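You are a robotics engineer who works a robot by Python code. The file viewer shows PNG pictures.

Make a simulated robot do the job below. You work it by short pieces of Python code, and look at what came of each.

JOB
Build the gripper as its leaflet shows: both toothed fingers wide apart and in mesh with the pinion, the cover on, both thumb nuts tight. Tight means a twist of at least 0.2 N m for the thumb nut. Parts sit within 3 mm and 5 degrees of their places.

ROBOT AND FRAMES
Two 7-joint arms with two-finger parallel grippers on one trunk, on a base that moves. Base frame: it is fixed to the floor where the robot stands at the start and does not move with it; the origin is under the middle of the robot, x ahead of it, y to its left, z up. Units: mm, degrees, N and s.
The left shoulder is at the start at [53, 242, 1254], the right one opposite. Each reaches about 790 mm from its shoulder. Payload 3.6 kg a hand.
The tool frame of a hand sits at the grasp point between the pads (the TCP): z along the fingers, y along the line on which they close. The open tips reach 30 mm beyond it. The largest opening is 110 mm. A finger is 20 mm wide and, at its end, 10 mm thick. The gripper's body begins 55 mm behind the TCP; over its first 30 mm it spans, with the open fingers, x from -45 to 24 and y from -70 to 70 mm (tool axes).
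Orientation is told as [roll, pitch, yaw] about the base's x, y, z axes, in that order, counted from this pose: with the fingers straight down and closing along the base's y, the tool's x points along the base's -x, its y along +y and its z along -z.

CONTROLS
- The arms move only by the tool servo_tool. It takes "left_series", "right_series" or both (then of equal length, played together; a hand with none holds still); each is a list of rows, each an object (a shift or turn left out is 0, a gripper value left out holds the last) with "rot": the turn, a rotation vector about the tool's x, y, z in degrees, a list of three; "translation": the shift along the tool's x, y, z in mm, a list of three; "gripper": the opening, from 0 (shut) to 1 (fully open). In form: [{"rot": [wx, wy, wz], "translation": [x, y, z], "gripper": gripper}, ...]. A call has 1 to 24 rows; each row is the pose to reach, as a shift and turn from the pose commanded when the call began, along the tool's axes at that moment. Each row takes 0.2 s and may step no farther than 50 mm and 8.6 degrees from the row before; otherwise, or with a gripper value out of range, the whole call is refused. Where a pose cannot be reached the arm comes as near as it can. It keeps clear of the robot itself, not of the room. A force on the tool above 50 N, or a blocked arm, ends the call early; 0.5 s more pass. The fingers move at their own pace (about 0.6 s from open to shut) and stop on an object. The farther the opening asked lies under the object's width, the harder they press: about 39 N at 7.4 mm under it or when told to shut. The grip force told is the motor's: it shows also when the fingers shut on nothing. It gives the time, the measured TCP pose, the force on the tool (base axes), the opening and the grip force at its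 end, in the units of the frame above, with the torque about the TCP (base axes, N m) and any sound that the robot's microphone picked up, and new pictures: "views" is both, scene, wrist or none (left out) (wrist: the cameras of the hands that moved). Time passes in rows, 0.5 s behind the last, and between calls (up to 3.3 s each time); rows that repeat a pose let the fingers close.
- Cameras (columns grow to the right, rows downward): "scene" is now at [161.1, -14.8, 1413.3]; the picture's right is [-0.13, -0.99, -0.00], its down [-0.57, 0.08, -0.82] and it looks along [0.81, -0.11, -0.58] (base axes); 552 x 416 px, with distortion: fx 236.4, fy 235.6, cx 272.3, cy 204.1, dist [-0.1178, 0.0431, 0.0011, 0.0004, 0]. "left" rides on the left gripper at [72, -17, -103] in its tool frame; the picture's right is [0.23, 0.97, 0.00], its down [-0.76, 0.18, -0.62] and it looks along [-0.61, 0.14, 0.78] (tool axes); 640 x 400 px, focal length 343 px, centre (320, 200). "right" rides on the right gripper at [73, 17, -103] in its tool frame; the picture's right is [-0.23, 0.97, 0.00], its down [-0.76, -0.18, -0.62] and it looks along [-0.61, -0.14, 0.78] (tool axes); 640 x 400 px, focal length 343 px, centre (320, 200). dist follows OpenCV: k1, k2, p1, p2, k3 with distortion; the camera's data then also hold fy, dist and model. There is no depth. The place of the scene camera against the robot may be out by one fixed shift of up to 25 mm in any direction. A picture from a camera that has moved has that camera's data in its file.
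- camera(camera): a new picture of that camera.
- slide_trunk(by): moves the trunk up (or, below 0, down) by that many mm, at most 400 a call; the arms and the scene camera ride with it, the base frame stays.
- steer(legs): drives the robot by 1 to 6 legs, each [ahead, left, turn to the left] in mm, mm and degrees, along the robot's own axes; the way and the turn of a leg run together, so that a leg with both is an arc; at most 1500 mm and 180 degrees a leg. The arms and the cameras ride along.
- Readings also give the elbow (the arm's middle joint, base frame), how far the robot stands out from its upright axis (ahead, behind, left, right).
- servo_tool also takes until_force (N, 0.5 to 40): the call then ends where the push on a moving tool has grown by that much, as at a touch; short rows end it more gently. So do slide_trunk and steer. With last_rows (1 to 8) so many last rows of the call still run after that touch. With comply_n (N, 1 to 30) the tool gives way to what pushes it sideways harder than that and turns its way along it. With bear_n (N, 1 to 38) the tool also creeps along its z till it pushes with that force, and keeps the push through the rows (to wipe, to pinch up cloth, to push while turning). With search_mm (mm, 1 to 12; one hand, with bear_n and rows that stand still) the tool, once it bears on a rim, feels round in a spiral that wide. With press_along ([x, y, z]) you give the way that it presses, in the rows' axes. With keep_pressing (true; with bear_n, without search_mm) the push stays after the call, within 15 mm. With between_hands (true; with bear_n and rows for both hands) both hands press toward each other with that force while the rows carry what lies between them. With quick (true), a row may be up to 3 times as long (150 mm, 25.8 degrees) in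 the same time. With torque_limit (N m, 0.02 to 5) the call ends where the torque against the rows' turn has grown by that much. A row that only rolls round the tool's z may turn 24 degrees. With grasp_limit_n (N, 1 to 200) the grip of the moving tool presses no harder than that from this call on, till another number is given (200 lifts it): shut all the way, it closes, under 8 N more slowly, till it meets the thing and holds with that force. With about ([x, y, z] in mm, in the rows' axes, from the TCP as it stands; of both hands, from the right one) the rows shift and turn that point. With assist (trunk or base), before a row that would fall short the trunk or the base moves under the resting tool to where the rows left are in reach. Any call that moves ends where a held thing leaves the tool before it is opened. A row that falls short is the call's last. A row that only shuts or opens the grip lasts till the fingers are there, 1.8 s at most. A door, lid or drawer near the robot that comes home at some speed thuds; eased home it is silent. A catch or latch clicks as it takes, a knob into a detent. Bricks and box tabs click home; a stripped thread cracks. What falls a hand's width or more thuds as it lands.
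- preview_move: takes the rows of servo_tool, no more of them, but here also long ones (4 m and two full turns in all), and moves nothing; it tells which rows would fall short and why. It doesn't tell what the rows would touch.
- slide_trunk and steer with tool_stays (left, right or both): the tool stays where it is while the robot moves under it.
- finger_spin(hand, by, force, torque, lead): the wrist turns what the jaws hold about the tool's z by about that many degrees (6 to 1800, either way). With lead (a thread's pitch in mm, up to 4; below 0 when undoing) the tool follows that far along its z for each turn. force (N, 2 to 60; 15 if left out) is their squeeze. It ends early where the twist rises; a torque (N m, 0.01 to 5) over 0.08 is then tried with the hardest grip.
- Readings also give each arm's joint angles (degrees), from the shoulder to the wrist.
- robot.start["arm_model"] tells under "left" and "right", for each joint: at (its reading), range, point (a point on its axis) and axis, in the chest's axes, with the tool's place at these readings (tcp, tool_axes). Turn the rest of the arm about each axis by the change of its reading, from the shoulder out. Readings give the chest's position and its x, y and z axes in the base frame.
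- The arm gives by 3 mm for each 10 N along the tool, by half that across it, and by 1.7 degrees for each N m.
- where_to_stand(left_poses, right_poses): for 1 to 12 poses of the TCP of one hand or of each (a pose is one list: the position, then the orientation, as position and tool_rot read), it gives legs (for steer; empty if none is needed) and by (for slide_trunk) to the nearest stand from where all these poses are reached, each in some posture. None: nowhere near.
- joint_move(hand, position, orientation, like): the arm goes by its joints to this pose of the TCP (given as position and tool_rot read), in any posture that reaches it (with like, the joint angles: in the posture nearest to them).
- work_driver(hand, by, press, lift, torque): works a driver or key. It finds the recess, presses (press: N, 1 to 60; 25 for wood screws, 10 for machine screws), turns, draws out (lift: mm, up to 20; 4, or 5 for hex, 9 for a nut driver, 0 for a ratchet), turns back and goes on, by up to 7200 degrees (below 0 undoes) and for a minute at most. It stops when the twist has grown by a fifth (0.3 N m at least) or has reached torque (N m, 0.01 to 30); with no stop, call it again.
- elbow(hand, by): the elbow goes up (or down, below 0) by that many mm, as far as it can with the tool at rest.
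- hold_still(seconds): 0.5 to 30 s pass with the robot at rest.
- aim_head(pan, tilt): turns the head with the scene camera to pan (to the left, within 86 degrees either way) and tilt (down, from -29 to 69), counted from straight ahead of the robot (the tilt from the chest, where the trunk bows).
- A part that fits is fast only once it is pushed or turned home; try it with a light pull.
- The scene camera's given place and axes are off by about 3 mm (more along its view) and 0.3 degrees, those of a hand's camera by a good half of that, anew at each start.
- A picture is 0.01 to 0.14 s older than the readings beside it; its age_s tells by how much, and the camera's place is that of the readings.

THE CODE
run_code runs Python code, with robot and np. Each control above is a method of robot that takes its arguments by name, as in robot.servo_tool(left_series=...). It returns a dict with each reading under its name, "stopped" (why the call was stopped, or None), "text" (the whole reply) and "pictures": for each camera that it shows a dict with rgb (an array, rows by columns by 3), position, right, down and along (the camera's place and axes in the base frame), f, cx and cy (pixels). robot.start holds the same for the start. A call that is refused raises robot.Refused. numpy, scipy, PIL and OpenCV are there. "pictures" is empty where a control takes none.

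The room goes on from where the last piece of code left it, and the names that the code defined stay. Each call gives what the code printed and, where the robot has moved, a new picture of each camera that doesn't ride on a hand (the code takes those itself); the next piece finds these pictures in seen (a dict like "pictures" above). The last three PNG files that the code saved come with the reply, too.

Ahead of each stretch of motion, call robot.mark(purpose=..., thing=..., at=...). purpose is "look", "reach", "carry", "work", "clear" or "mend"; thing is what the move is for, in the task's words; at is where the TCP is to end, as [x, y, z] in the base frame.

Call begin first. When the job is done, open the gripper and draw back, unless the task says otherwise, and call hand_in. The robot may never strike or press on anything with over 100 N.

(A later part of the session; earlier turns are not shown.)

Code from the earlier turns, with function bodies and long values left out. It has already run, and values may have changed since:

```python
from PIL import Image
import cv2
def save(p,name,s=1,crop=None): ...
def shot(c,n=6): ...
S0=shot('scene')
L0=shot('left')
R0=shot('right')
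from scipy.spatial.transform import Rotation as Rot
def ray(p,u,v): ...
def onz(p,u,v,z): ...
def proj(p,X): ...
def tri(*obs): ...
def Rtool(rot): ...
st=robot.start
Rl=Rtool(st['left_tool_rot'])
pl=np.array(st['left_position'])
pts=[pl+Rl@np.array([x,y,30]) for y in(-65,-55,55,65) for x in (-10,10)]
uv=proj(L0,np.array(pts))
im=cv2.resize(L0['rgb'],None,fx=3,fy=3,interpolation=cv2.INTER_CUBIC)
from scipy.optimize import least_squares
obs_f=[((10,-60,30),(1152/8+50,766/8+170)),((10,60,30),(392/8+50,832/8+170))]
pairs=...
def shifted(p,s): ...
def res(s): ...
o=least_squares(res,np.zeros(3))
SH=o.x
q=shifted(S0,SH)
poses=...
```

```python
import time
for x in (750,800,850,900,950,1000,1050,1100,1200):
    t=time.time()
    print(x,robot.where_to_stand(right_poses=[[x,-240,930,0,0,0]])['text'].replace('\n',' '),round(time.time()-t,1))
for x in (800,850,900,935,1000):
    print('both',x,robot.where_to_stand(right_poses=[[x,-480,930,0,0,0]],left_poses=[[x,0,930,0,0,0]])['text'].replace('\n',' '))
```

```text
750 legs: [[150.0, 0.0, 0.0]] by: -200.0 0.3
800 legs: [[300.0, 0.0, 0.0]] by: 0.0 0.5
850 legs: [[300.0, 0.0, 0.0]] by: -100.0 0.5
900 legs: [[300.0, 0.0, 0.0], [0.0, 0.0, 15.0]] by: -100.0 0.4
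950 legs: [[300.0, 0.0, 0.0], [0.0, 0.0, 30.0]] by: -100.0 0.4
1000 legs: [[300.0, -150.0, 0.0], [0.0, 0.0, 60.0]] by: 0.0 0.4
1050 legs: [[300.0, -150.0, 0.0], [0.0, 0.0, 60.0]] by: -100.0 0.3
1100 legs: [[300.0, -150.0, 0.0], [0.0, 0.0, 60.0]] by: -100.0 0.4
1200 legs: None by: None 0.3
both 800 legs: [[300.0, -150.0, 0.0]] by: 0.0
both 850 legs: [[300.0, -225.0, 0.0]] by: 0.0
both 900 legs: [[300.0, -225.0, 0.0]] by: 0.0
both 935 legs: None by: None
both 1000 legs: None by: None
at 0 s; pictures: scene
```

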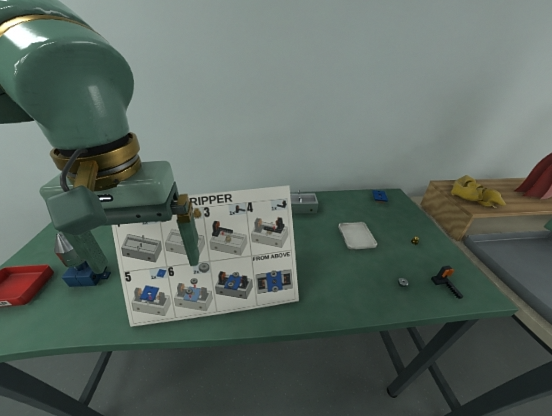

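```python
AM=robot.start['arm_model']
def fk(h,q):
    m=AM[h];R=np.eye(3);t=np.zeros(3);pts=[]
    for i in range(7):
        a=np.array(m['axis'][i]);a=a/np.linalg.norm(a);p=np.array(m['point'][i])
        pts.append(R@p+t)
        Ri=cv2.Rodrigues(a*np.radians(q[i]-m['at'][i]))[0]
        t=R@(p-Ri@p)+t;R=R@Ri
    return R@np.array(m['tcp'])+t,R@np.array(m['tool_axes']).T,np.array(pts)
def chest_at(bx,by,hd,dz=0):
    Rz=Rot.from_euler('z',hd,degrees=True).as_matrix()
    return np.array([bx,by,0])+Rz@np.array([32.4,0,1255.5+dz]),Rz@np.array(st['chest axes']).T
def ik(h,ch,pos,rot,q0=None,w=0.02):
    c,Rc=ch;pt=Rc.T@(np.array(pos)-c);Rt=Rc.T@Rtool(rot)
    rg=np.array(AM[h]['range']);q0=np.array(AM[h]['at'] if q0 is None else q0,float)
    mid=rg.mean(1);half=(rg[:,1]-rg[:,0])/2
    def f(q):
        p,R,_=fk(h,q)
        return np.r_[p-pt,200*cv2.Rodrigues(R@Rt.T)[0].ravel(),w*(q-q0)*0.3,1.5*((q-mid)/half)**5]
    o=least_squares(f,np.clip(q0,rg[:,0]+1,rg[:,1]-1),bounds=(rg[:,0],rg[:,1]),max_nfev=80)
    q=o.x;return q,np.linalg.norm(o.fun[:6]),np.min(np.minimum(q-rg[:,0],rg[:,1]-q)),c+Rc@fk(h,q)[2][3]
for stand in [(290,-150,60,-80),(290,-200,45,-80),(290,-250,30,-80)]:
    ch=chest_at(*stand);print('STAND',stand,'shoulder',ch[0]+ch[1]@np.array(AM['right']['point'][1]))
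    for n,pos in [('housing',[935,-222,930]),('housing hi',[935,-222,1030]),('cover',[955,-590,880]),('pinion',[678,-577,885]),('finger',[540,-560,895]),('nut',[522,-430,877])]:
        for yaw in (-90,0,90,180):
            q0=np.array(AM['right']['at']);q0[6]=0
            best=None
            for j7 in (-120,0,120):
                q0[6]=j7;r_=ik('right',ch,pos,[0,0,yaw],q0)
                if best is None or (round(r_[1]),-r_[2])<(round(best[1]),-best[2]):best=r_
            print(n,yaw,np.round(best[0]),'err %.1f marg %.0f'%best[1:3],np.round(best[3]))
```

```text
STAND (290, -150, 60, -80) shoulder [ 525.07 -225.85 1173.93]
housing -90 [ -46.   66.   57.  105. -144.  119.  -76.] err 0.0 marg 20 [ 743. -437. 1095.]
housing 0 [  27.  115.  -57.  105.  -89.   64. -145.] err 0.0 marg 27 [ 767. -395. 1280.]
housing 90 [ -46.   65.   57.  105. -144.  119.  103.] err 0.0 marg 20 [ 743. -437. 1094.]
housing 180 [ 28. 115. -57. 105. -90.  64.  35.] err 0.0 marg 32 [ 767. -396. 1279.]
housing hi -90 [  87.  109.  -76.  105. -125.  117.  -73.] err 0.0 marg 38 [ 750. -443. 1192.]
housing hi 0 [  38.  120.  -51.  105.  -93.   85. -154.] err 0.0 marg 18 [ 738. -418. 1300.]
housing hi 90 [ 44. 118. -52. 105. -97.  89. 115.] err 0.0 marg 29 [ 740. -425. 1285.]
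housing hi 180 [  92.  109.  -79.  105. -128.  119.   15.] err 0.0 marg 36 [ 751. -443. 1184.]
cover -90 [ -43.   75.   28.    2. -101.  100. -160.] err 20.4 marg 0 [ 773. -407. 1110.]
cover 0 [ -43.   75.   29.    2. -102.  100.  110.] err 20.4 marg 0 [ 773. -406. 1110.]
cover 90 [ -28.   98.  -97.   47. -113.  -73. -128.] err 0.0 marg 38 [ 799. -377. 1189.]
cover 180 [ -56.   54.   79.   47. -144.  106.  -51.] err 0.0 marg 10 [ 688. -481. 1091.]
pinion -90 [ -32.  104. -113.  109.  -73.  -70.  -18.] err 0.0 marg 34 [ 804. -361. 1221.]
pinion 0 [ -33.  104. -112.  109.  -73.  -70. -108.] err 0.0 marg 33 [ 804. -361. 1220.]
pinion 90 [ -36.  104. -110.  109.   69.   71.  -57.] err 0.0 marg 30 [ 805. -359. 1217.]
pinion 180 [ -33.  104. -112.  109.  -73.  -70.   72.] err 0.0 marg 33 [ 804. -361. 1221.]
finger -90 [ -42.   88. -115.  121.  -53.  -91.  -37.] err 0.0 marg 23 [ 777. -412. 1159.]
finger 0 [ -42.   88. -115.  121.  -53.  -91. -127.] err 0.0 marg 23 [ 777. -411. 1159.]
finger 90 [ -43.   88. -115.  121.  -53.  -91.  143.] err 0.0 marg 23 [ 777. -412. 1159.]
finger 180 [ -42.   88. -115.  121.  -53.  -91.   53.] err 0.0 marg 23 [ 777. -412. 1159.]
nut -90 [ -36.   92. -108.  144.  -43.  -85.  -61.] err 8.7 marg 0 [ 788. -397. 1169.]
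nut 0 [ -37.   92. -107.  144.  -43.  -85. -151.] err 8.7 marg 0 [ 788. -396. 1169.]
nut 90 [ -36.   92. -108.  144.  -43.  -84.  119.] err 8.7 marg 0 [ 788. -397. 1169.]
nut 180 [ -36.   92. -108.  144.  -43.  -85.   29.] err 8.7 marg 0 [ 788. -397. 1169.]
STAND (290, -200, 45, -80) shoulder [ 497.43 -334.11 1173.93]
housing -90 [-42. 120.  18.  93. -87.  68. -49.] err 0.0 marg 24 [ 784. -422. 1265.]
housing 0 [ -42.  120.   19.   93.  -88.   68. -139.] err 0.0 marg 24 [ 784. -423. 1264.]
housing 90 [-42. 120.  18.  93. -87.  68. 131.] err 0.0 marg 24 [ 784. -422. 1265.]
housing 180 [-42. 120.  18.  93. -87.  68.  41.] err 0.0 marg 24 [ 784. -422. 1265.]
housing hi -90 [-31. 116.  25.  93. -96.  91. -57.] err 0.0 marg 31 [ 768. -451. 1279.]
housing hi 0 [ -29.  118.   23.   93.  -94.   89. -147.] err 0.0 marg 25 [ 767. -448. 1286.]
housing hi 90 [-31. 116.  26.  93. -96.  91. 123.] err 0.0 marg 31 [ 769. -452. 1278.]
housing hi 180 [-32. 115.  28.  93. -98.  92.  32.] err 0.0 marg 32 [ 770. -453. 1274.]
cover -90 [  20.  104.  -66.   66.  -66.   62. -110.] err 0.0 marg 43 [ 715. -554. 1227.]
cover 0 [ -39.   67.   52.   66. -141.  106.  151.] err 0.0 marg 21 [ 666. -584. 1089.]
cover 90 [ -43.   68.   52.   66. -137.  104.   62.] err 0.0 marg 23 [ 667. -586. 1097.]
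cover 180 [ 20. 104. -66.  66. -66.  62. -20.] err 0.0 marg 43 [ 715. -554. 1227.]
pinion -90 [  -4.  130.  -96.  127. -101.  -16.  -29.] err 0.0 marg 17 [ 698. -496. 1352.]
pinion 0 [  -2.  131.  -96.  127. -103.  -15. -118.] err 0.0 marg 16 [ 692. -501. 1354.]
pinion 90 [-12. 130. -93. 127. -94. -22. 148.] err 0.0 marg 17 [ 715. -481. 1345.]
pinion 180 [ -6. 130. -95. 127. -99. -18.  60.] err 0.0 marg 17 [ 702. -493. 1351.]
finger -90 [ -26.  118. -107.  143.  -58.  -56.  -65.] err 0.0 marg 1 [ 742. -497. 1283.]
finger 0 [ -38.  117.  -98.  143.  -56.  -63. -151.] err 0.1 marg 1 [ 757. -486. 1261.]
finger 90 [ -23.  119. -109.  143.  -59.  -54.  113.] err 0.0 marg 1 [ 737. -501. 1289.]
finger 180 [ -27.  118. -106.  143.  -58.  -57.   25.] err 0.0 marg 1 [ 743. -497. 1282.]
nut -90 [  57.  139. -143.  144. -142.   17.  -36.] err 76.0 marg 0 [ 518. -622. 1295.]
nut 0 [  56.  138. -143.  144. -144.   17. -123.] err 76.1 marg 0 [ 522. -622. 1296.]
nut 90 [ -66.  -14.   61.  144. -149.  109.   56.] err 76.1 marg 0 [ 258. -502. 1061.]
nut 180 [  57.  139. -143.  144. -141.   18.   53.] err 76.0 marg 0 [ 516. -623. 1295.]
STAND (290, -250, 30, -80) shoulder [ 455.65 -433.22 1173.93]
housing -90 [-66. 147.  44.  73. -82.  72. -54.] err 7.2 marg 0 [ 762. -433. 1241.]
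housing 0 [ -66.  147.   44.   73.  -82.   72. -144.] err 7.2 marg 0 [ 762. -433. 1241.]
housing 90 [-66. 147.  44.  73. -82.  72. 126.] err 7.2 marg 0 [ 762. -433. 1241.]
housing 180 [-66. 147.  44.  73. -82.  72.  36.] err 7.2 marg 0 [ 762. -433. 1241.]
housing hi -90 [-61. 145.  54.  70. -92.  93. -62.] err 0.0 marg 2 [ 755. -443. 1268.]
housing hi 0 [ -61.  145.   54.   70.  -92.   93. -152.] err 0.0 marg 2 [ 755. -443. 1268.]
housing hi 90 [-61. 145.  54.  70. -92.  93. 118.] err 0.0 marg 2 [ 755. -443. 1267.]
housing hi 180 [-61. 145.  54.  70. -92.  93.  28.] err 0.0 marg 2 [ 755. -443. 1268.]
cover -90 [  48.   75.  -48.   67. -128.   98. -102.] err 0.0 marg 36 [ 675. -649. 1114.]
cover 0 [  35.   70.  -24.   67. -143.  108.  161.] err 0.0 marg 11 [ 671. -642. 1084.]
cover 90 [  49.   76.  -49.   67. -128.   98.   78.] err 0.0 marg 36 [ 675. -649. 1115.]
cover 180 [  49.   75.  -48.   67. -128.   98.  -12.] err 0.0 marg 36 [ 675. -649. 1115.]
pinion -90 [  20.  123.  -69.  135. -110.   38.  -44.] err 0.0 marg 9 [ 569. -686. 1320.]
pinion 0 [  12.  125.  -65.  135. -108.   32. -131.] err 0.0 marg 9 [ 585. -671. 1332.]
pinion 90 [ -19.  138.  -53.  135. -148.    4. -157.] err 0.0 marg 9 [ 660. -576. 1364.]
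pinion 180 [  19.  124.  -68.  135. -110.   37.   47.] err 0.0 marg 9 [ 572. -683. 1323.]
finger -90 [  10.  130.  -89.  144. -129.    9.  -23.] err 49.4 marg 0 [ 573. -663. 1351.]
finger 0 [   9.  130.  -88.  144. -132.    8. -110.] err 49.4 marg 0 [ 576. -662. 1351.]
finger 90 [   4.  130.  -86.  144. -158.    5. -171.] err 49.5 marg 0 [ 591. -653. 1352.]
finger 180 [ -64.   20.   62.  144. -149.  118.  -22.] err 49.5 marg 0 [ 293. -677. 1062.]
nut -90 [  -9.   83.  -29.  144. -139.   87.  -29.] err 94.8 marg 0 [ 619. -694. 1115.]
nut 0 [  -8.   83.  -31.  144. -138.   87. -119.] err 94.8 marg 0 [ 620. -694. 1116.]
nut 90 [ -56.  140.   -6.  144. -137.   24. -148.] err 94.8 marg 0 [ 749. -501. 1263.]
nut 180 [ -10.   82.  -28.  144. -139.   88.   61.] err 94.9 marg 0 [ 618. -694. 1114.]
at 0 s; pictures: none, as the robot has not moved
```

```python
robot.mark(purpose='reach',thing='pinion',at=[678,-577,890])
r=robot.steer(legs=[[239,-221,30]])
print(r['text'])
S1=shot('scene');L1=shot('left');R1=shot('right')
save(S1,'s.png',3);save(L1,'l.png',2);save(R1,'r.png',2)
for p in (S1,L1,R1): print({k:v for k,v in p.items() if k!='rgb'})
```

```text
time: 3.6
left_position: [566.6, 152.1, 1205.7]
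left_tool_rot: [0.0, 0.0, 29.6]
left_wrist_force: [0.8, 0.5, -0.5]
left_torque: [-0.02, 0.03, 0.0]
left_grip_width: 110.1
left_grip_force: 0.1
left_joint angles: [121.8, 35.1, -94.6, 111.7, -102.6, 112.3, -140.4]
left_elbow: [347.3, 343.7, 1374.1]
right_position: [896.6, -448.6, 1196.3]
right_tool_rot: [0.0, -0.1, 29.3]
right_wrist_force: [0.2, -0.6, 0.5]
right_torque: [-0.01, -0.03, -0.01]
right_grip_width: 109.9
right_grip_force: 0.0
right_joint angles: [-7.3, 104.2, 22.0, 86.3, -119.7, 123.8, 138.7]
right_elbow: [639.9, -570.9, 1331.0]
trunk travel left (down, up): [-369.0, 394.0]
robot x, y, heading: [284.3, -148.3, 29.5]
stands out: [452.0, 320.0, 459.0, 632.0]
chest position: [316.3, -132.0, 1255.6]
chest axes: [[0.8665, 0.4904, -0.0934], [-0.4925, 0.8703, 0.0003], [0.0815, 0.0457, 0.9956]]
head pan, tilt: [-7.7, 35.2]
{'position': array([ 433.8,  -82.9, 1413.2]), 'right': array([ 0.37, -0.93, -0.  ]), 'down': array([-0.54, -0.21, -0.82]), 'along': array([ 0.76,  0.3 , -0.58]), 'f': 236.4, 'cx': 272.3, 'cy': 204.1, 'fy': 235.6, 'dist': array([-0.12,  0.04,  0.  ,  0.  ,  0.  ]), 'model': 'radial', 'age_s': 0.037}
{'position': array([ 512.6,  101.6, 1309.5]), 'right': array([-0.68,  0.73,  0.  ]), 'down': array([0.57, 0.53, 0.62]), 'along': array([ 0.46,  0.42, -0.78]), 'f': 342.9, 'cx': 320.0, 'cy': 200.0, 'age_s': 0.026}
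{'position': array([ 825.1, -471.9, 1300.6]), 'right': array([-0.28,  0.96,  0.  ]), 'down': array([0.75, 0.22, 0.62]), 'along': array([ 0.6 ,  0.17, -0.78]), 'f': 342.9, 'cx': 320.0, 'cy': 200.0, 'age_s': 0.047}
at 4 s; pictures: scene, s.png, l.png, r.png
```

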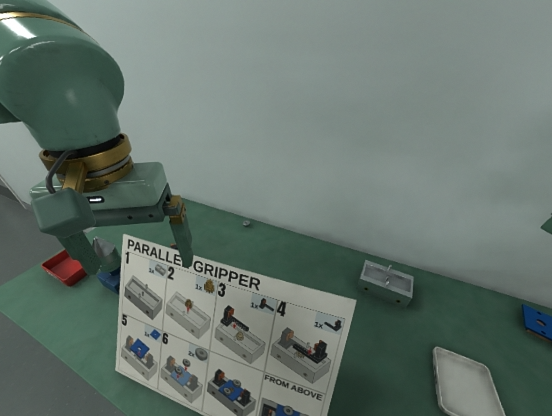

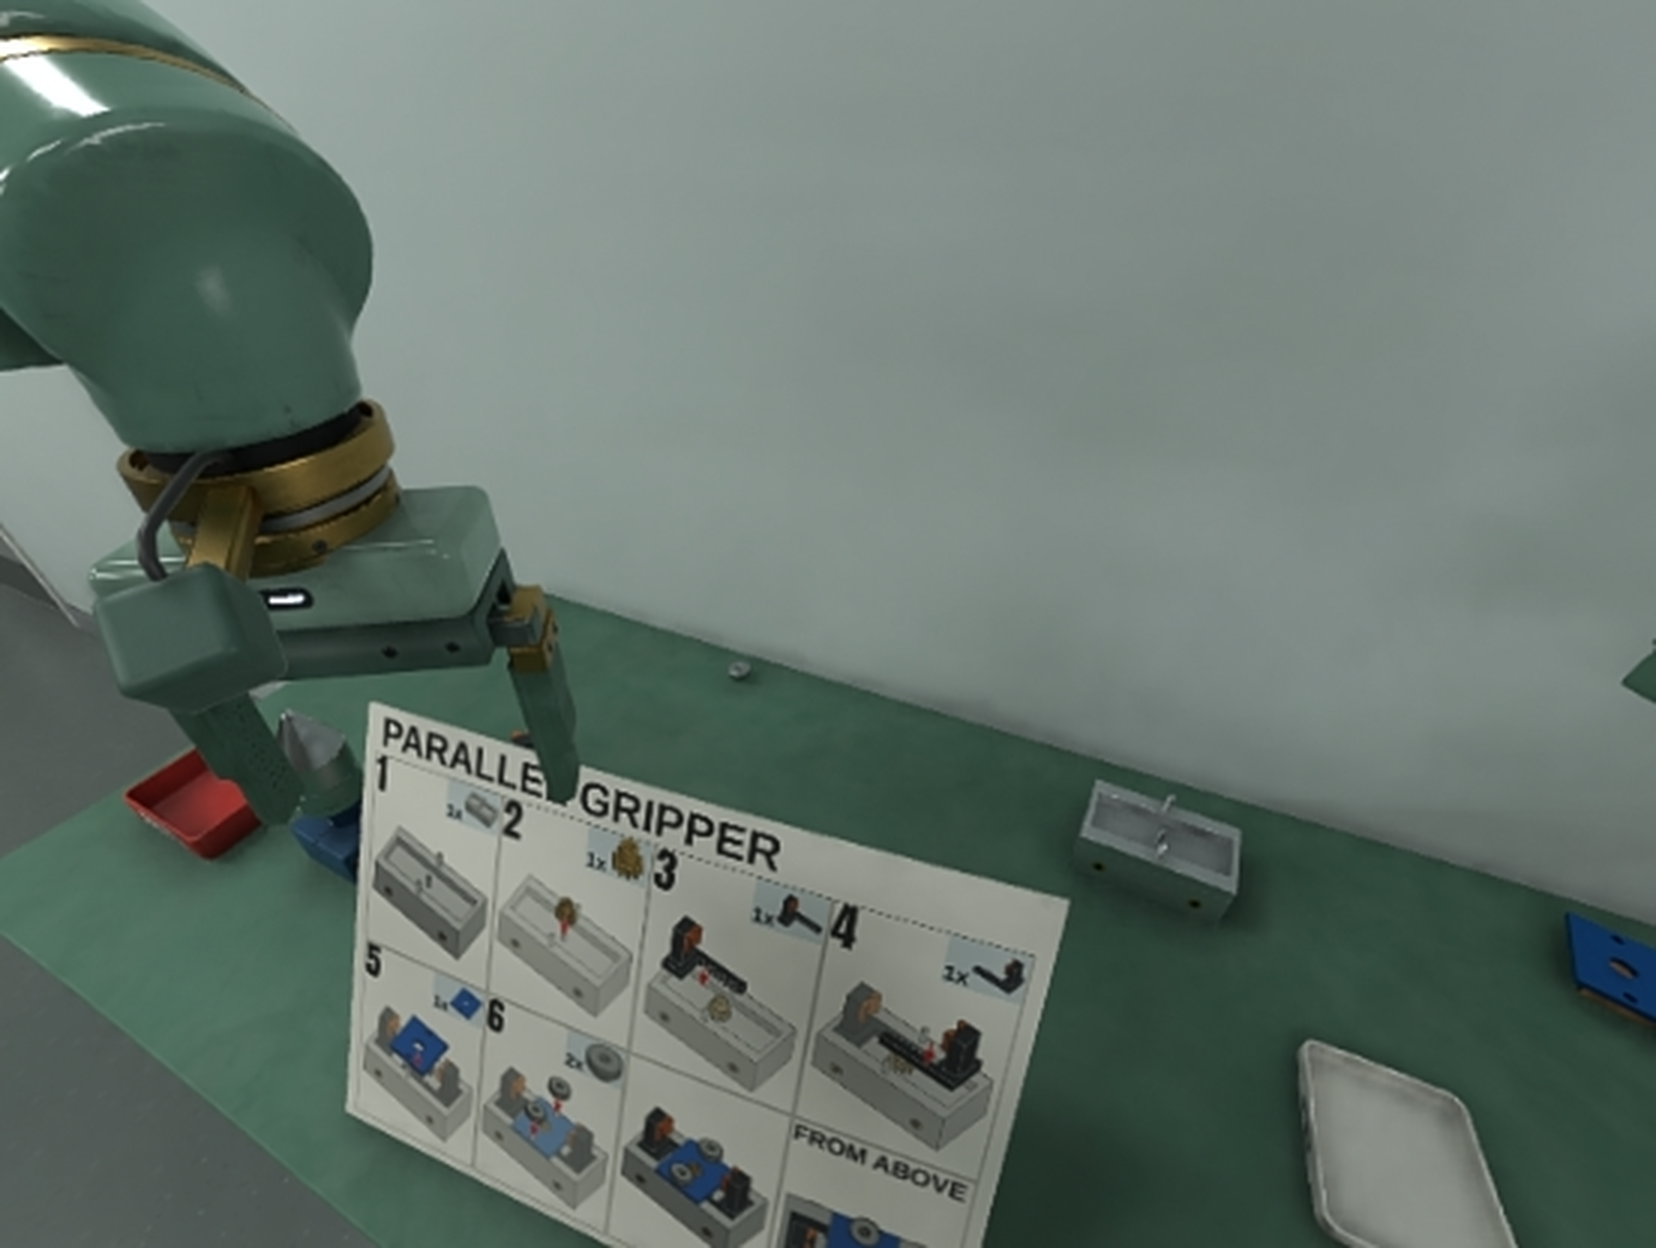

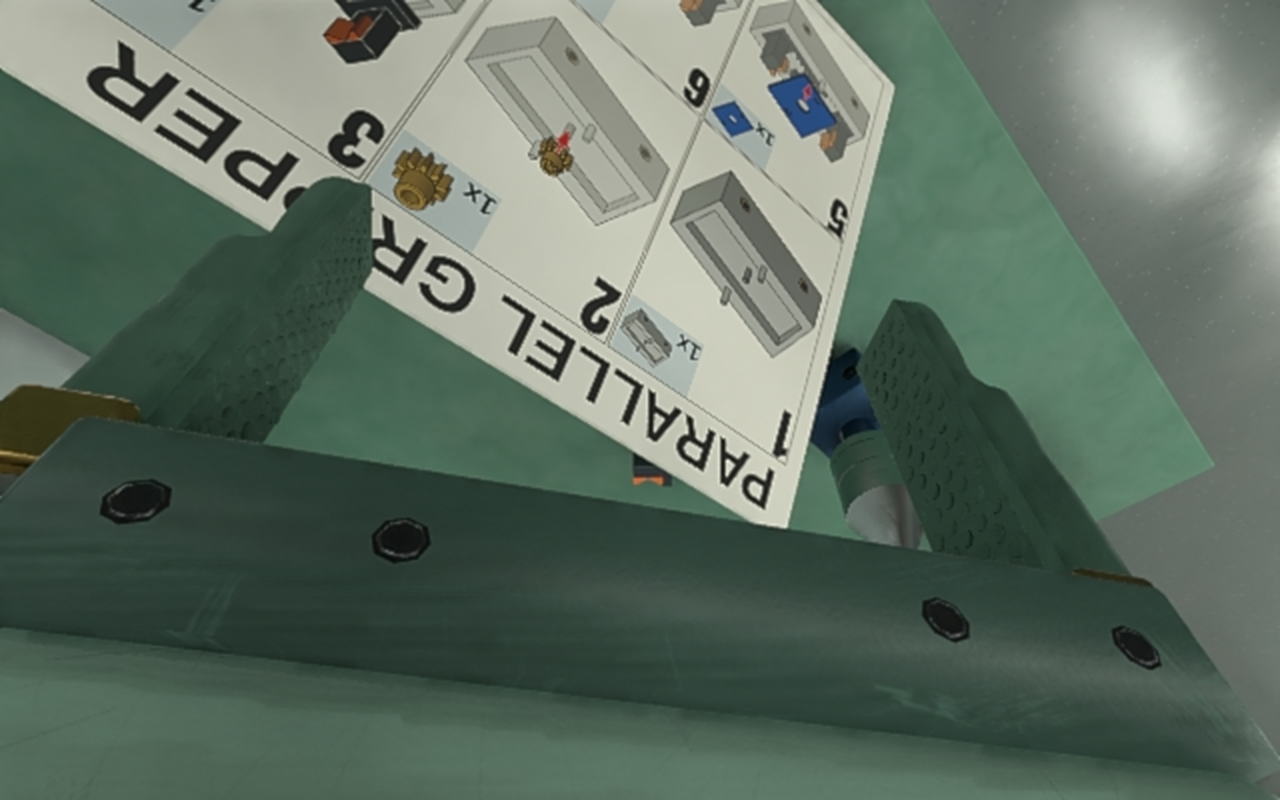

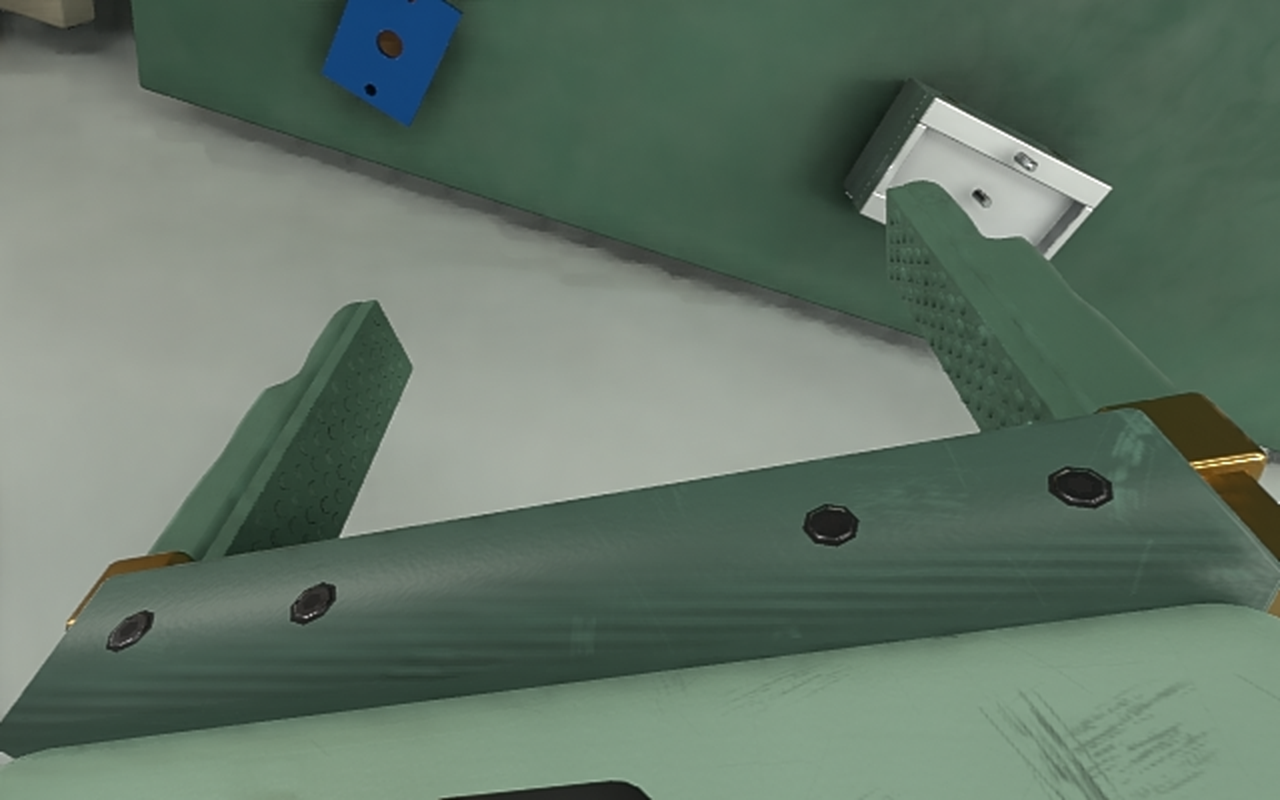

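```python
def zoom(p,box,s,name,pts=None,grid=True,gamma=1.0):
    x0,y0,x1,y1=box
    a=p['rgb'][y0:y1,x0:x1]
    if gamma!=1: a=(255*(a/255.)**gamma).astype(np.uint8)
    im=cv2.resize(a,None,fx=s,fy=s,interpolation=cv2.INTER_CUBIC)
    if grid:
        stp=10 if s>=5 else 20
        for u in range(-(-x0//stp)*stp,x1,stp):
            X=int((u-x0)*s);cv2.line(im,(X,0),(X,8),(255,255,0),1);cv2.putText(im,str(u),(X+2,20),0,0.4,(255,255,0),1)
        for v in range(-(-y0//stp)*stp,y1,stp):
            Y=int((v-y0)*s);cv2.line(im,(0,Y),(8,Y),(255,255,0),1);cv2.putText(im,str(v),(10,Y+4),0,0.4,(255,255,0),1)
    if pts is not None:
        for u,v in pts: cv2.circle(im,(int(round((u-x0)*s)),int(round((v-y0)*s))),2,(255,0,0),-1)
    Image.fromarray(im).save(name)
q0_=shifted(S0,SH);q1=shifted(S1,SH)
print('leaf TR',tri((q0_,289.5,185.5),(q1,356.5,299.7)))
print('leaf TL',tri((q1,123.5,234),(L1,394,267)))
print('leaf BL',tri((q1,115.5,370),(L1,447,42),(L0,422.3,113.3),(q0_,130.3,326.5)))
print('finger2',tri((q1,172,246),(L1,332,241)))
print('nut2',onz(q1,246.3,222.7,857))
print('housing FR top',tri((q1,412.5,298),(R1,467.5,48.7),(q0_,318,203.3)))
print('housing FL top',tri((q1,360,277.5),(R1,556,94)))
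print('housing BR top',tri((q1,414,276.5),(R1,430,106)))
print('cover',tri((q1,541,322.5),(R1,195,22)))
print('table far corner',tri((q0_,400.5,189),(R1,70.5,43)))
zoom(S1,(340,250,430,320),14,'s.png');zoom(R1,(410,30,570,140),9,'r.png');zoom(L1,(300,215,350,255),16,'l.png')
```

```text
leaf TR (array([ 667.21, -117.13, 1110.58]), [0.2, 0.2])
leaf TL (array([ 647.11,  318.62, 1101.29]), [1.3, 1.3])
leaf BL (array([487.83, 293.9 , 856.85]), [1.9, 1.5, 1.6, 1.5])
finger2 (array([824.8 , 422.28, 866.47]), [1.3, 1.3])
nut2 [1029.83  256.99  857.  ]
housing FR top (array([ 881.6 , -281.08,  891.28]), [1.5, 0.9, 2.4])
housing FL top (array([ 897.99, -149.41,  891.64]), [0.9, 0.9])
housing BR top (array([ 954.41, -290.7 ,  890.94]), [0.1, 0.1])
cover (array([ 948.99, -587.52,  857.91]), [0.4, 0.4])
table far corner (array([1024.56, -743.68,  834.64]), [0.8, 0.8])
at 4 s; pictures: s.png, r.png, l.png
```

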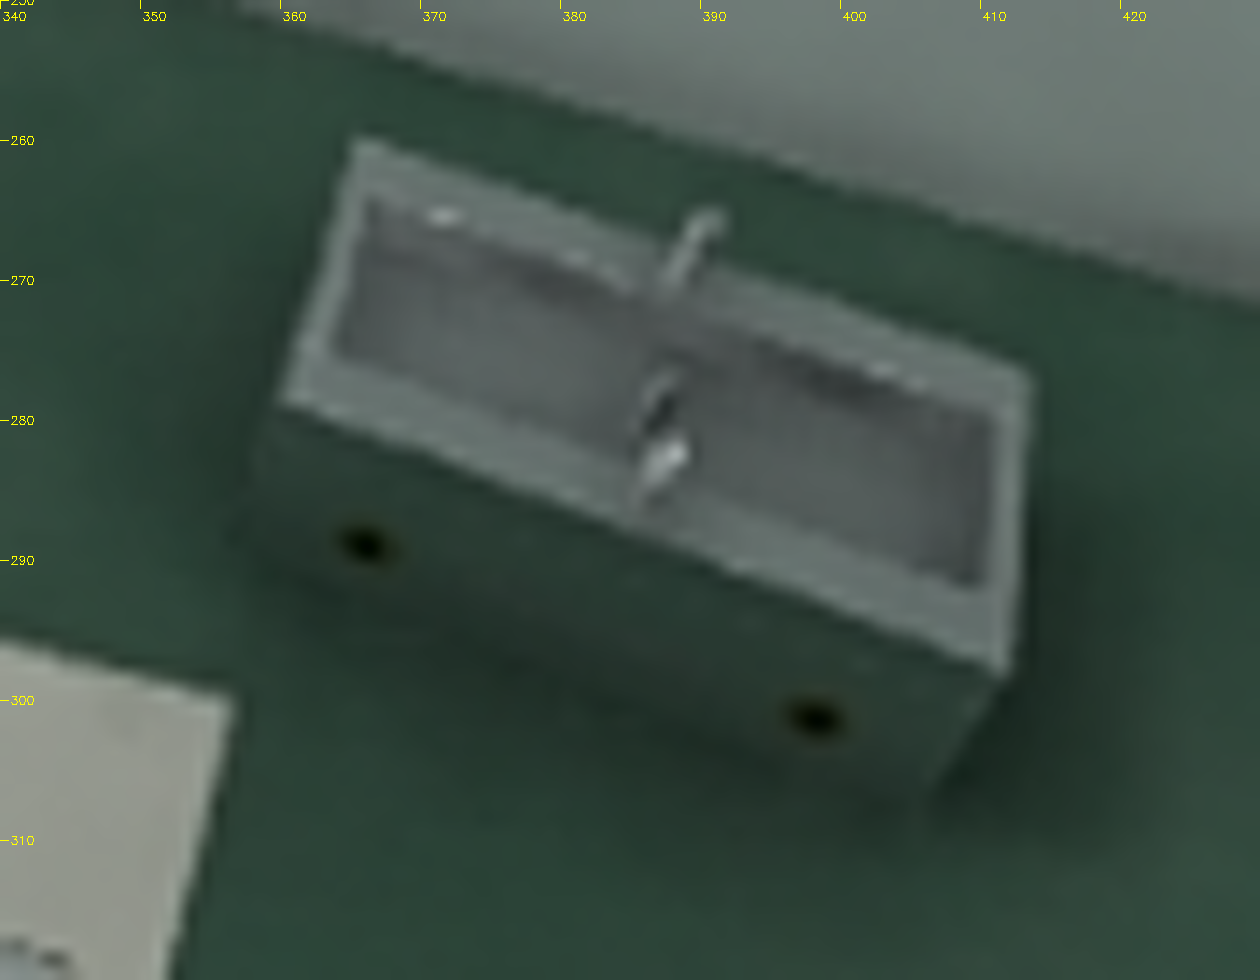

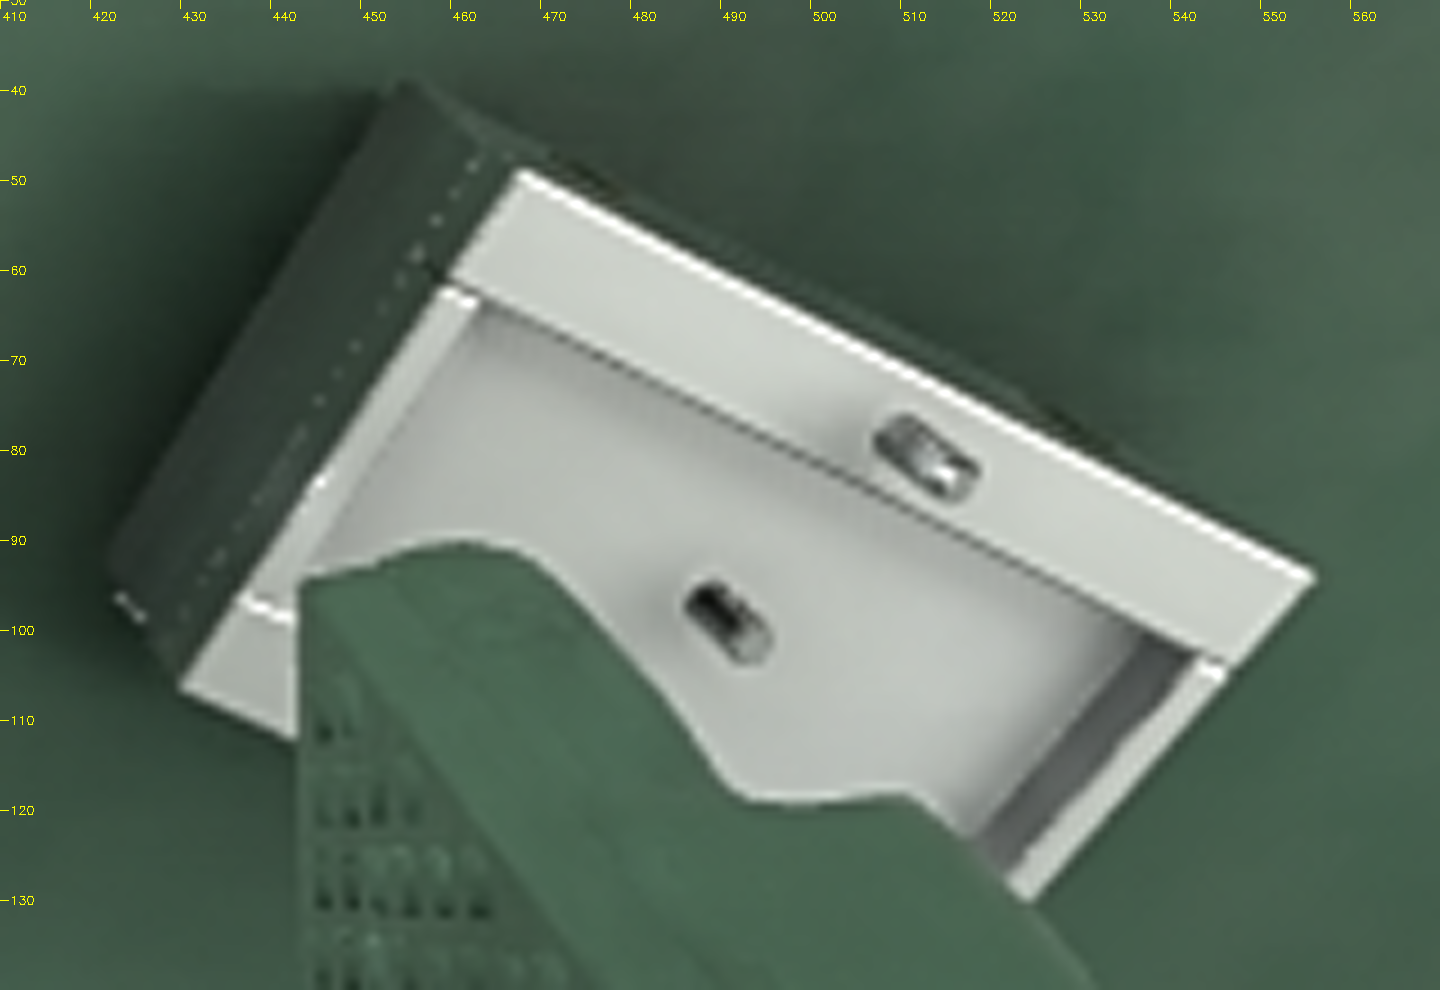

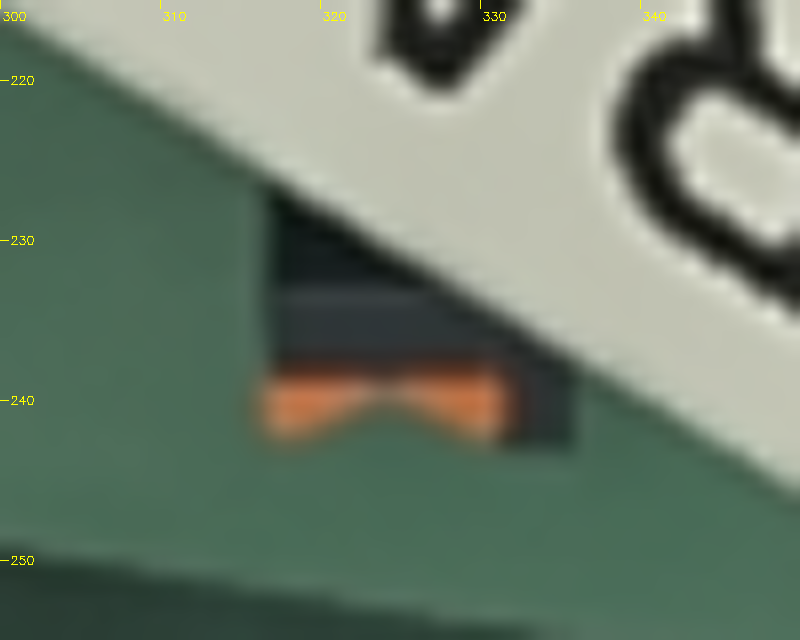

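```python
from scipy.spatial.transform import Slerp
LOG=[]
def camR(p): return np.stack([p['right'],p['down'],p['along']],1).astype(float)
def note_pose(r,p):
    R=Rtool(r['right_tool_rot']);t=np.array(r['right_position'])
    LOG.append((R.T@(p['position']-t),R.T@camR(p)))
note_pose(st,R0);note_pose(r,R1)
for a,b in LOG: print(a,np.round(b.T,4).tolist())
CMD={'p':np.array(r['right_position'],float),'R':Rtool(r['right_tool_rot'])}
def make_rows(wps,grip=None,step=40,astep=7.5,smooth=True,n=None,blend=25):
    # wps: list of (pos, rot); dense path with rounded corners, eased at both ends
    Ps=[CMD['p']]+[np.array(w[0],float) for w in wps]
    Rs=[CMD['R']]+[(Rtool(w[1]) if np.ndim(w[1])==1 else w[1]) for w in wps]
    RR=Rot.from_matrix(np.array(Rs))
    L=[max(np.linalg.norm(Ps[i+1]-Ps[i])/step,np.degrees((RR[i].inv()*RR[i+1]).magnitude())/astep,1e-3) for i in range(len(wps))]
    T=np.r_[0,np.cumsum(L)];sl=Slerp(T,RR);Ps=np.array(Ps)
    if n is None: n=int(np.ceil(T[-1]+(1.6 if smooth else 0)))
    w=np.ones(n)
    if smooth and n>=4: w[0]=w[-1]=0.4;w[1]=w[-2]=0.8
    ts=np.cumsum(w)/w.sum()*T[-1];ts[-1]=T[-1]
    pos=lambda t:np.array([np.interp(t,T,Ps[:,k]) for k in range(3)])
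    rows=[]
    for t in ts:
        h=min(blend/step,t,T[-1]-t)
        p=np.mean([pos(t+d) for d in np.linspace(-h,h,9)],0)
        R=sl(min(t,T[-1])).as_matrix()
        row={'translation':(CMD['R'].T@(p-CMD['p'])).tolist(),'rot':np.degrees(Rot.from_matrix(CMD['R'].T@R).as_rotvec()).tolist()}
        if grip is not None: row['gripper']=grip/110.
        rows.append(row)
    return rows,Ps[-1],Rs[-1]
def brief(r):
    print('t',r['time'],'stopped',r['stopped'],'| pos',r['right_position'],'rot',r['right_tool_rot'],'F',r['right_wrist_force'],'T',r['right_torque'],'w',r['right_grip_width'],'gf',r['right_grip_force'],'\n  q',r['right_joint angles'],'elbow',r['right_elbow'],'chest',r['chest position'])
    known=set(st.keys())
    ex={k:v for k,v in r.items() if k not in known}
    if ex: print('  ',ex)
def go(wps,grip=None,step=40,astep=7.5,n=None,blend=25,smooth=True,**kw):
    global last
    rows,p,R=make_rows(wps,grip,step,astep,smooth,n,blend)
    r=robot.servo_tool(right_series=rows,**kw);last=r
    if r['stopped']: CMD['p']=np.array(r['right_position'],float);CMD['R']=Rtool(r['right_tool_rot'])
    else: CMD['p']=p;CMD['R']=R
    brief(r);return r
rows,_,_=make_rows([([678,-577,975],[0,0,45])],grip=45)
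print(len(rows),robot.preview_move(right_series=rows)['text'])
# leaflet rectification
def rect(p,cs,W=1680,H=1188):
    d=[ray(p,*c)[1] for c in cs];Rm=camR(p)
    n=np.array([(Rm.T@x)[:2]/(Rm.T@x)[2] for x in d],np.float32)
    Hm=cv2.getPerspectiveTransform(np.float32([[0,0],[W,0],[W,H],[0,H]]),n)
    g=np.stack(np.meshgrid(np.arange(W),np.arange(H)),-1).reshape(-1,1,2).astype(np.float32)
    xy=cv2.perspectiveTransform(g,Hm)[:,0]
    X=p['position']+np.c_[xy,np.ones(len(xy))]@Rm.T*500
    uv=proj(p,X).reshape(H,W,2).astype(np.float32)-0.5
    return cv2.remap(p['rgb'],uv[...,0],uv[...,1],cv2.INTER_CUBIC)
Image.fromarray(rect(S0,[(256,274),(291,269.3),(292.8,287.8),(257.8,293.5)],665,365)).save('s.png')
Image.fromarray(cv2.resize(L0['rgb'][75:130,90:160],None,fx=16,fy=16,interpolation=cv2.INTER_CUBIC)[::-1,::-1]).save('l.png')
zoom(S0,(248,262,300,300),22,'s2.png',gamma=0.7)
```

```text
[  70.63   14.68 -103.2 ] [[-0.2263, 0.9741, 0.0002], [-0.7619, -0.177, -0.623], [-0.6068, -0.1411, 0.7822]]
[  73.57   14.67 -104.43] [[-0.2259, 0.9741, 0.0002], [-0.7639, -0.1769, -0.6207], [-0.6045, -0.1404, 0.7842]]
11 every row is in reach
at 4 s; pictures: scene, s.png, l.png, s2.png
```

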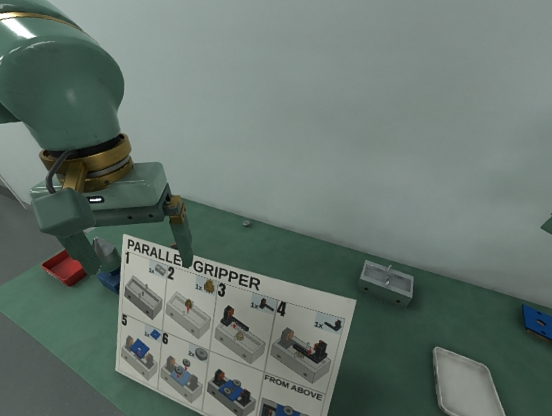

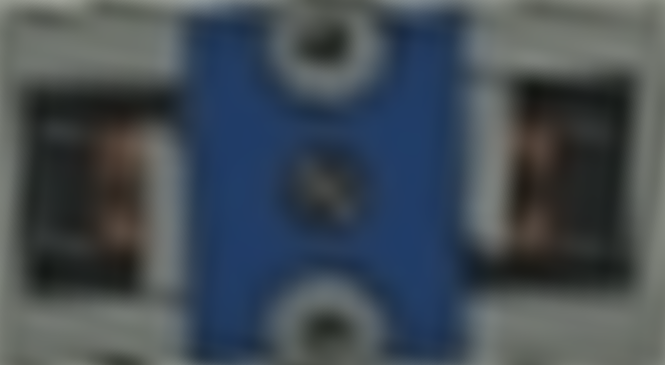

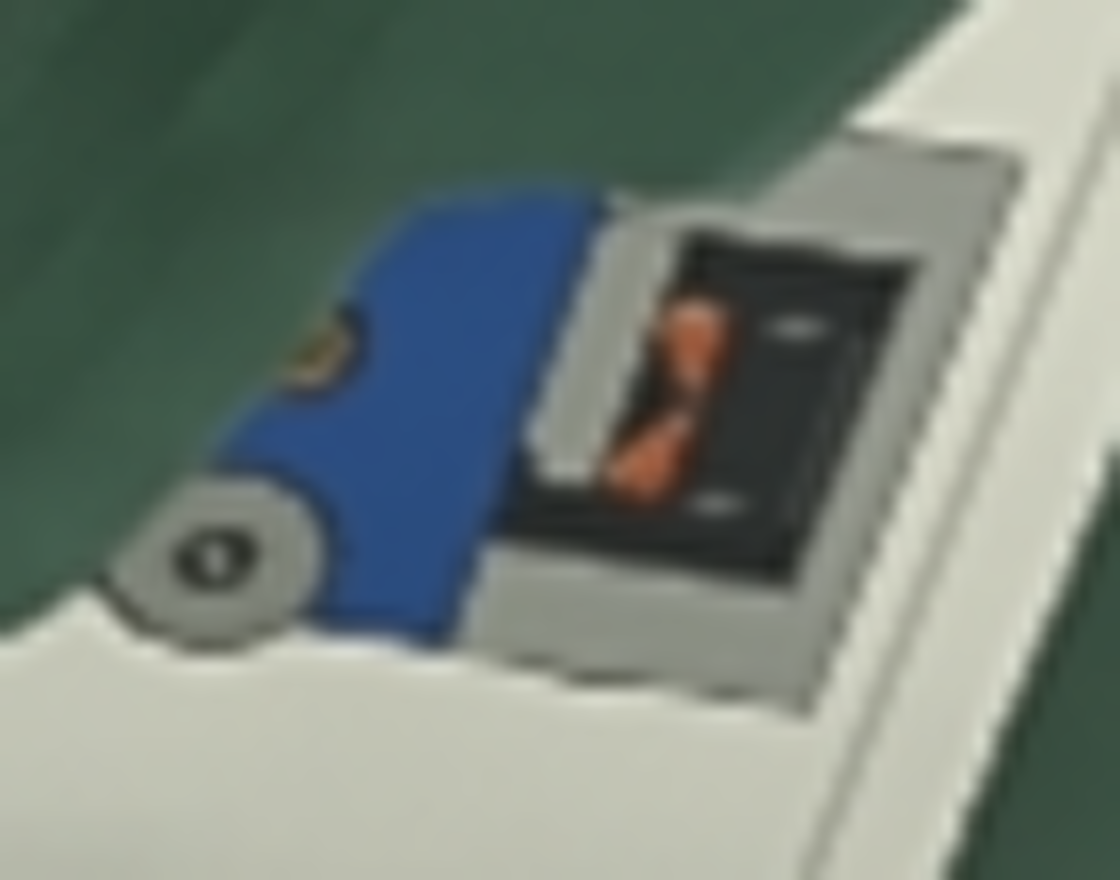

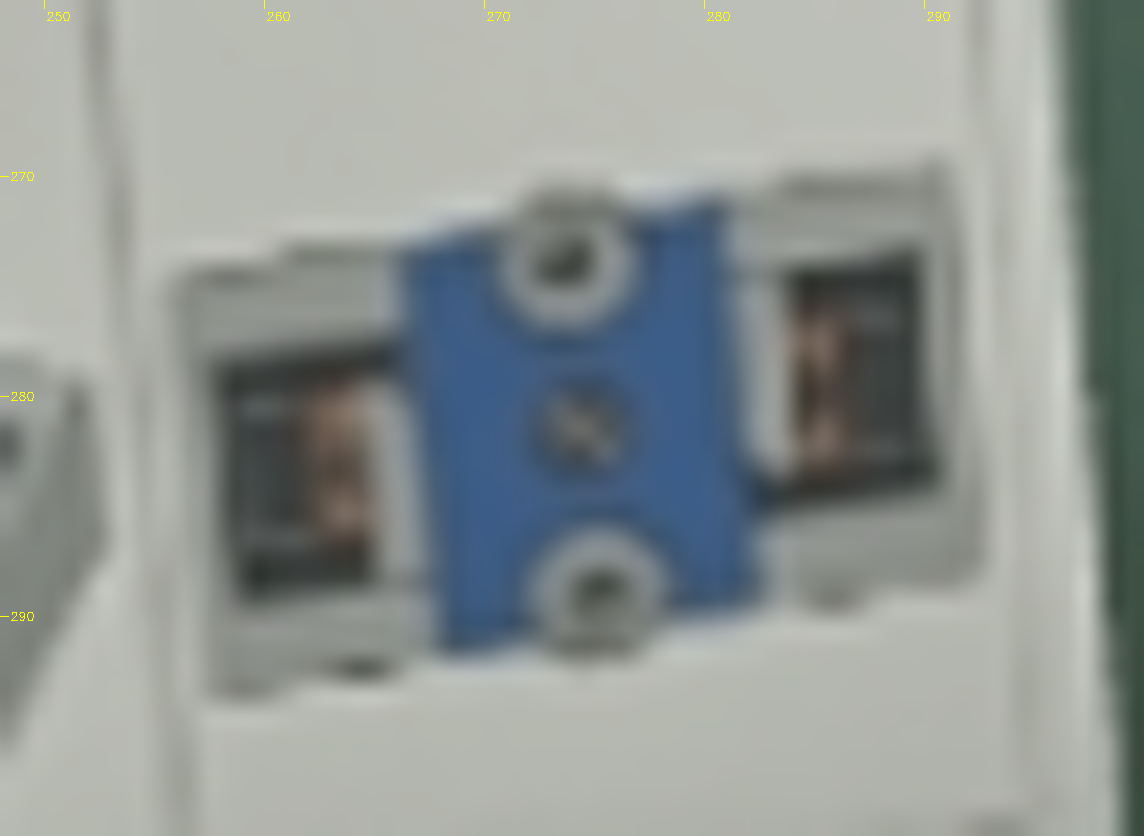

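```python
robot.mark(purpose='reach',thing='pinion',at=[678,-577,888])
r=go([([678,-577,965],[0,0,50])],grip=45)
def look(n=6):
    p=shot('right',n);p['cmd_p']=CMD['p'].copy();p['cmd_R']=CMD['R'].copy();p['read_p']=np.array(last['right_position']);p['read_rot']=last['right_tool_rot']
    note_pose(last,p)
    print('cam in cmd frame',CMD['R'].T@(p['position']-CMD['p']),'in read frame',LOG[-1][0])
    return p
R2=look();save(R2,'r.png',2)
```

```text
t 6.5 stopped None | pos [674.9, -578.9, 966.2] rot [0.1, -0.1, 50.1] F [0.3, -0.1, 0.3] T [0.0, -0.02, 0.02] w 44.9 gf 0.1 
  q [-54.7, 38.1, 65.1, 121.0, -153.7, 120.5, 100.8] elbow [387.7, -614.4, 1129.6] chest [314.8, -133.3, 1257.4]
   {"right joints allow a turn about the tool's z of": [80.0, -280.0]}
cam in cmd frame [  76.99   15.68 -102.7 ] in read frame [  73.34   14.83 -101.6 ]
at 7 s; pictures: scene, r.png
```

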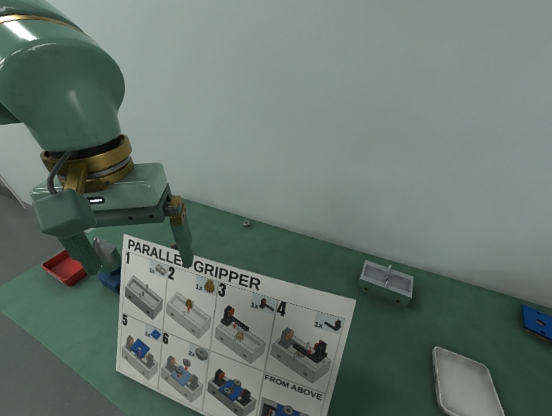

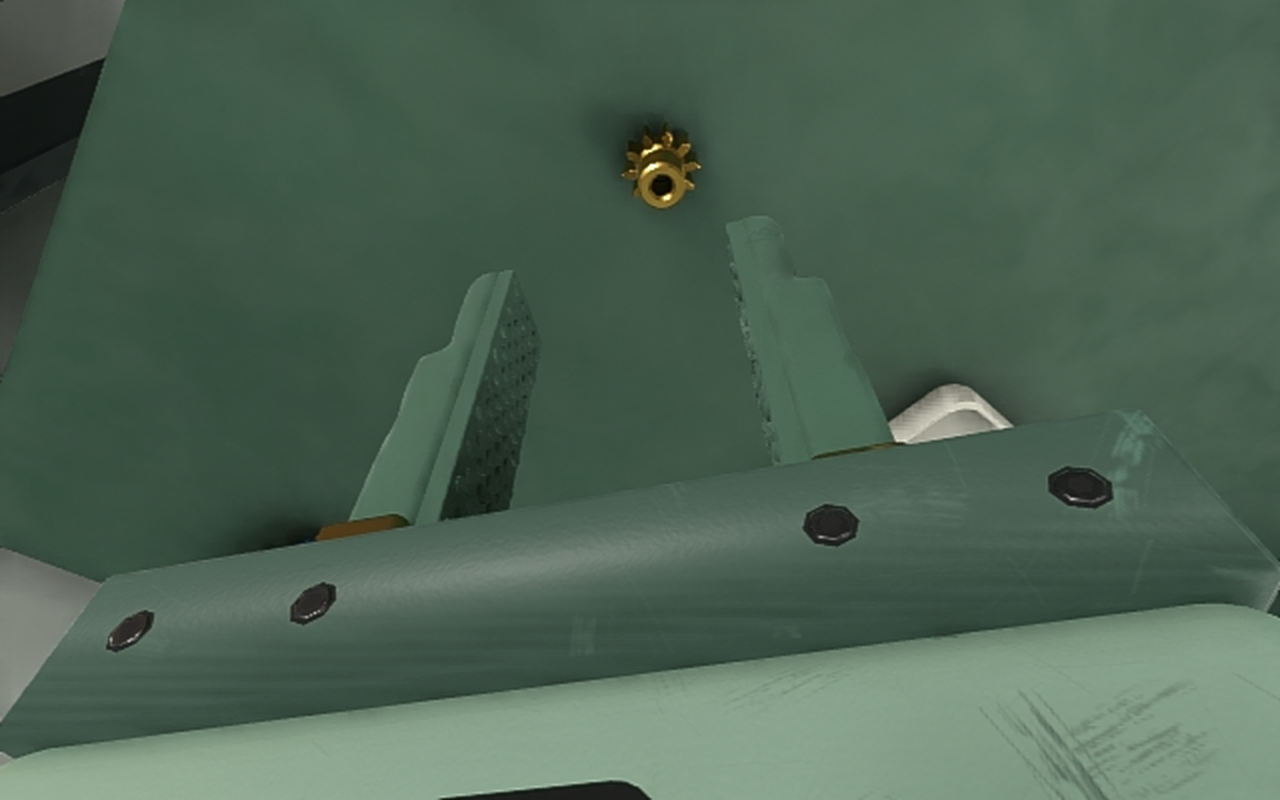

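```python
zoom(R2,(300,52,360,112),16,'r.png',gamma=0.7);zoom(R0,(338,188,368,218),24,'r0.png',gamma=0.7)
print(tri((R2,330.6,92.8),(R0,352.9,207.7)))
print(tri((R2,330.6,92.8),(R0,352.9,207.7),(q0_,416.5,238)))
zoom(R2,(220,95,400,190),9,'r2.png')
```

```text
(array([ 673.14, -575.31,  870.68]), [1.2, 1.2])
(array([ 675.24, -574.52,  865.25]), [1.6, 2.3, 1.6])
at 7 s; pictures: r.png, r0.png, r2.png
```

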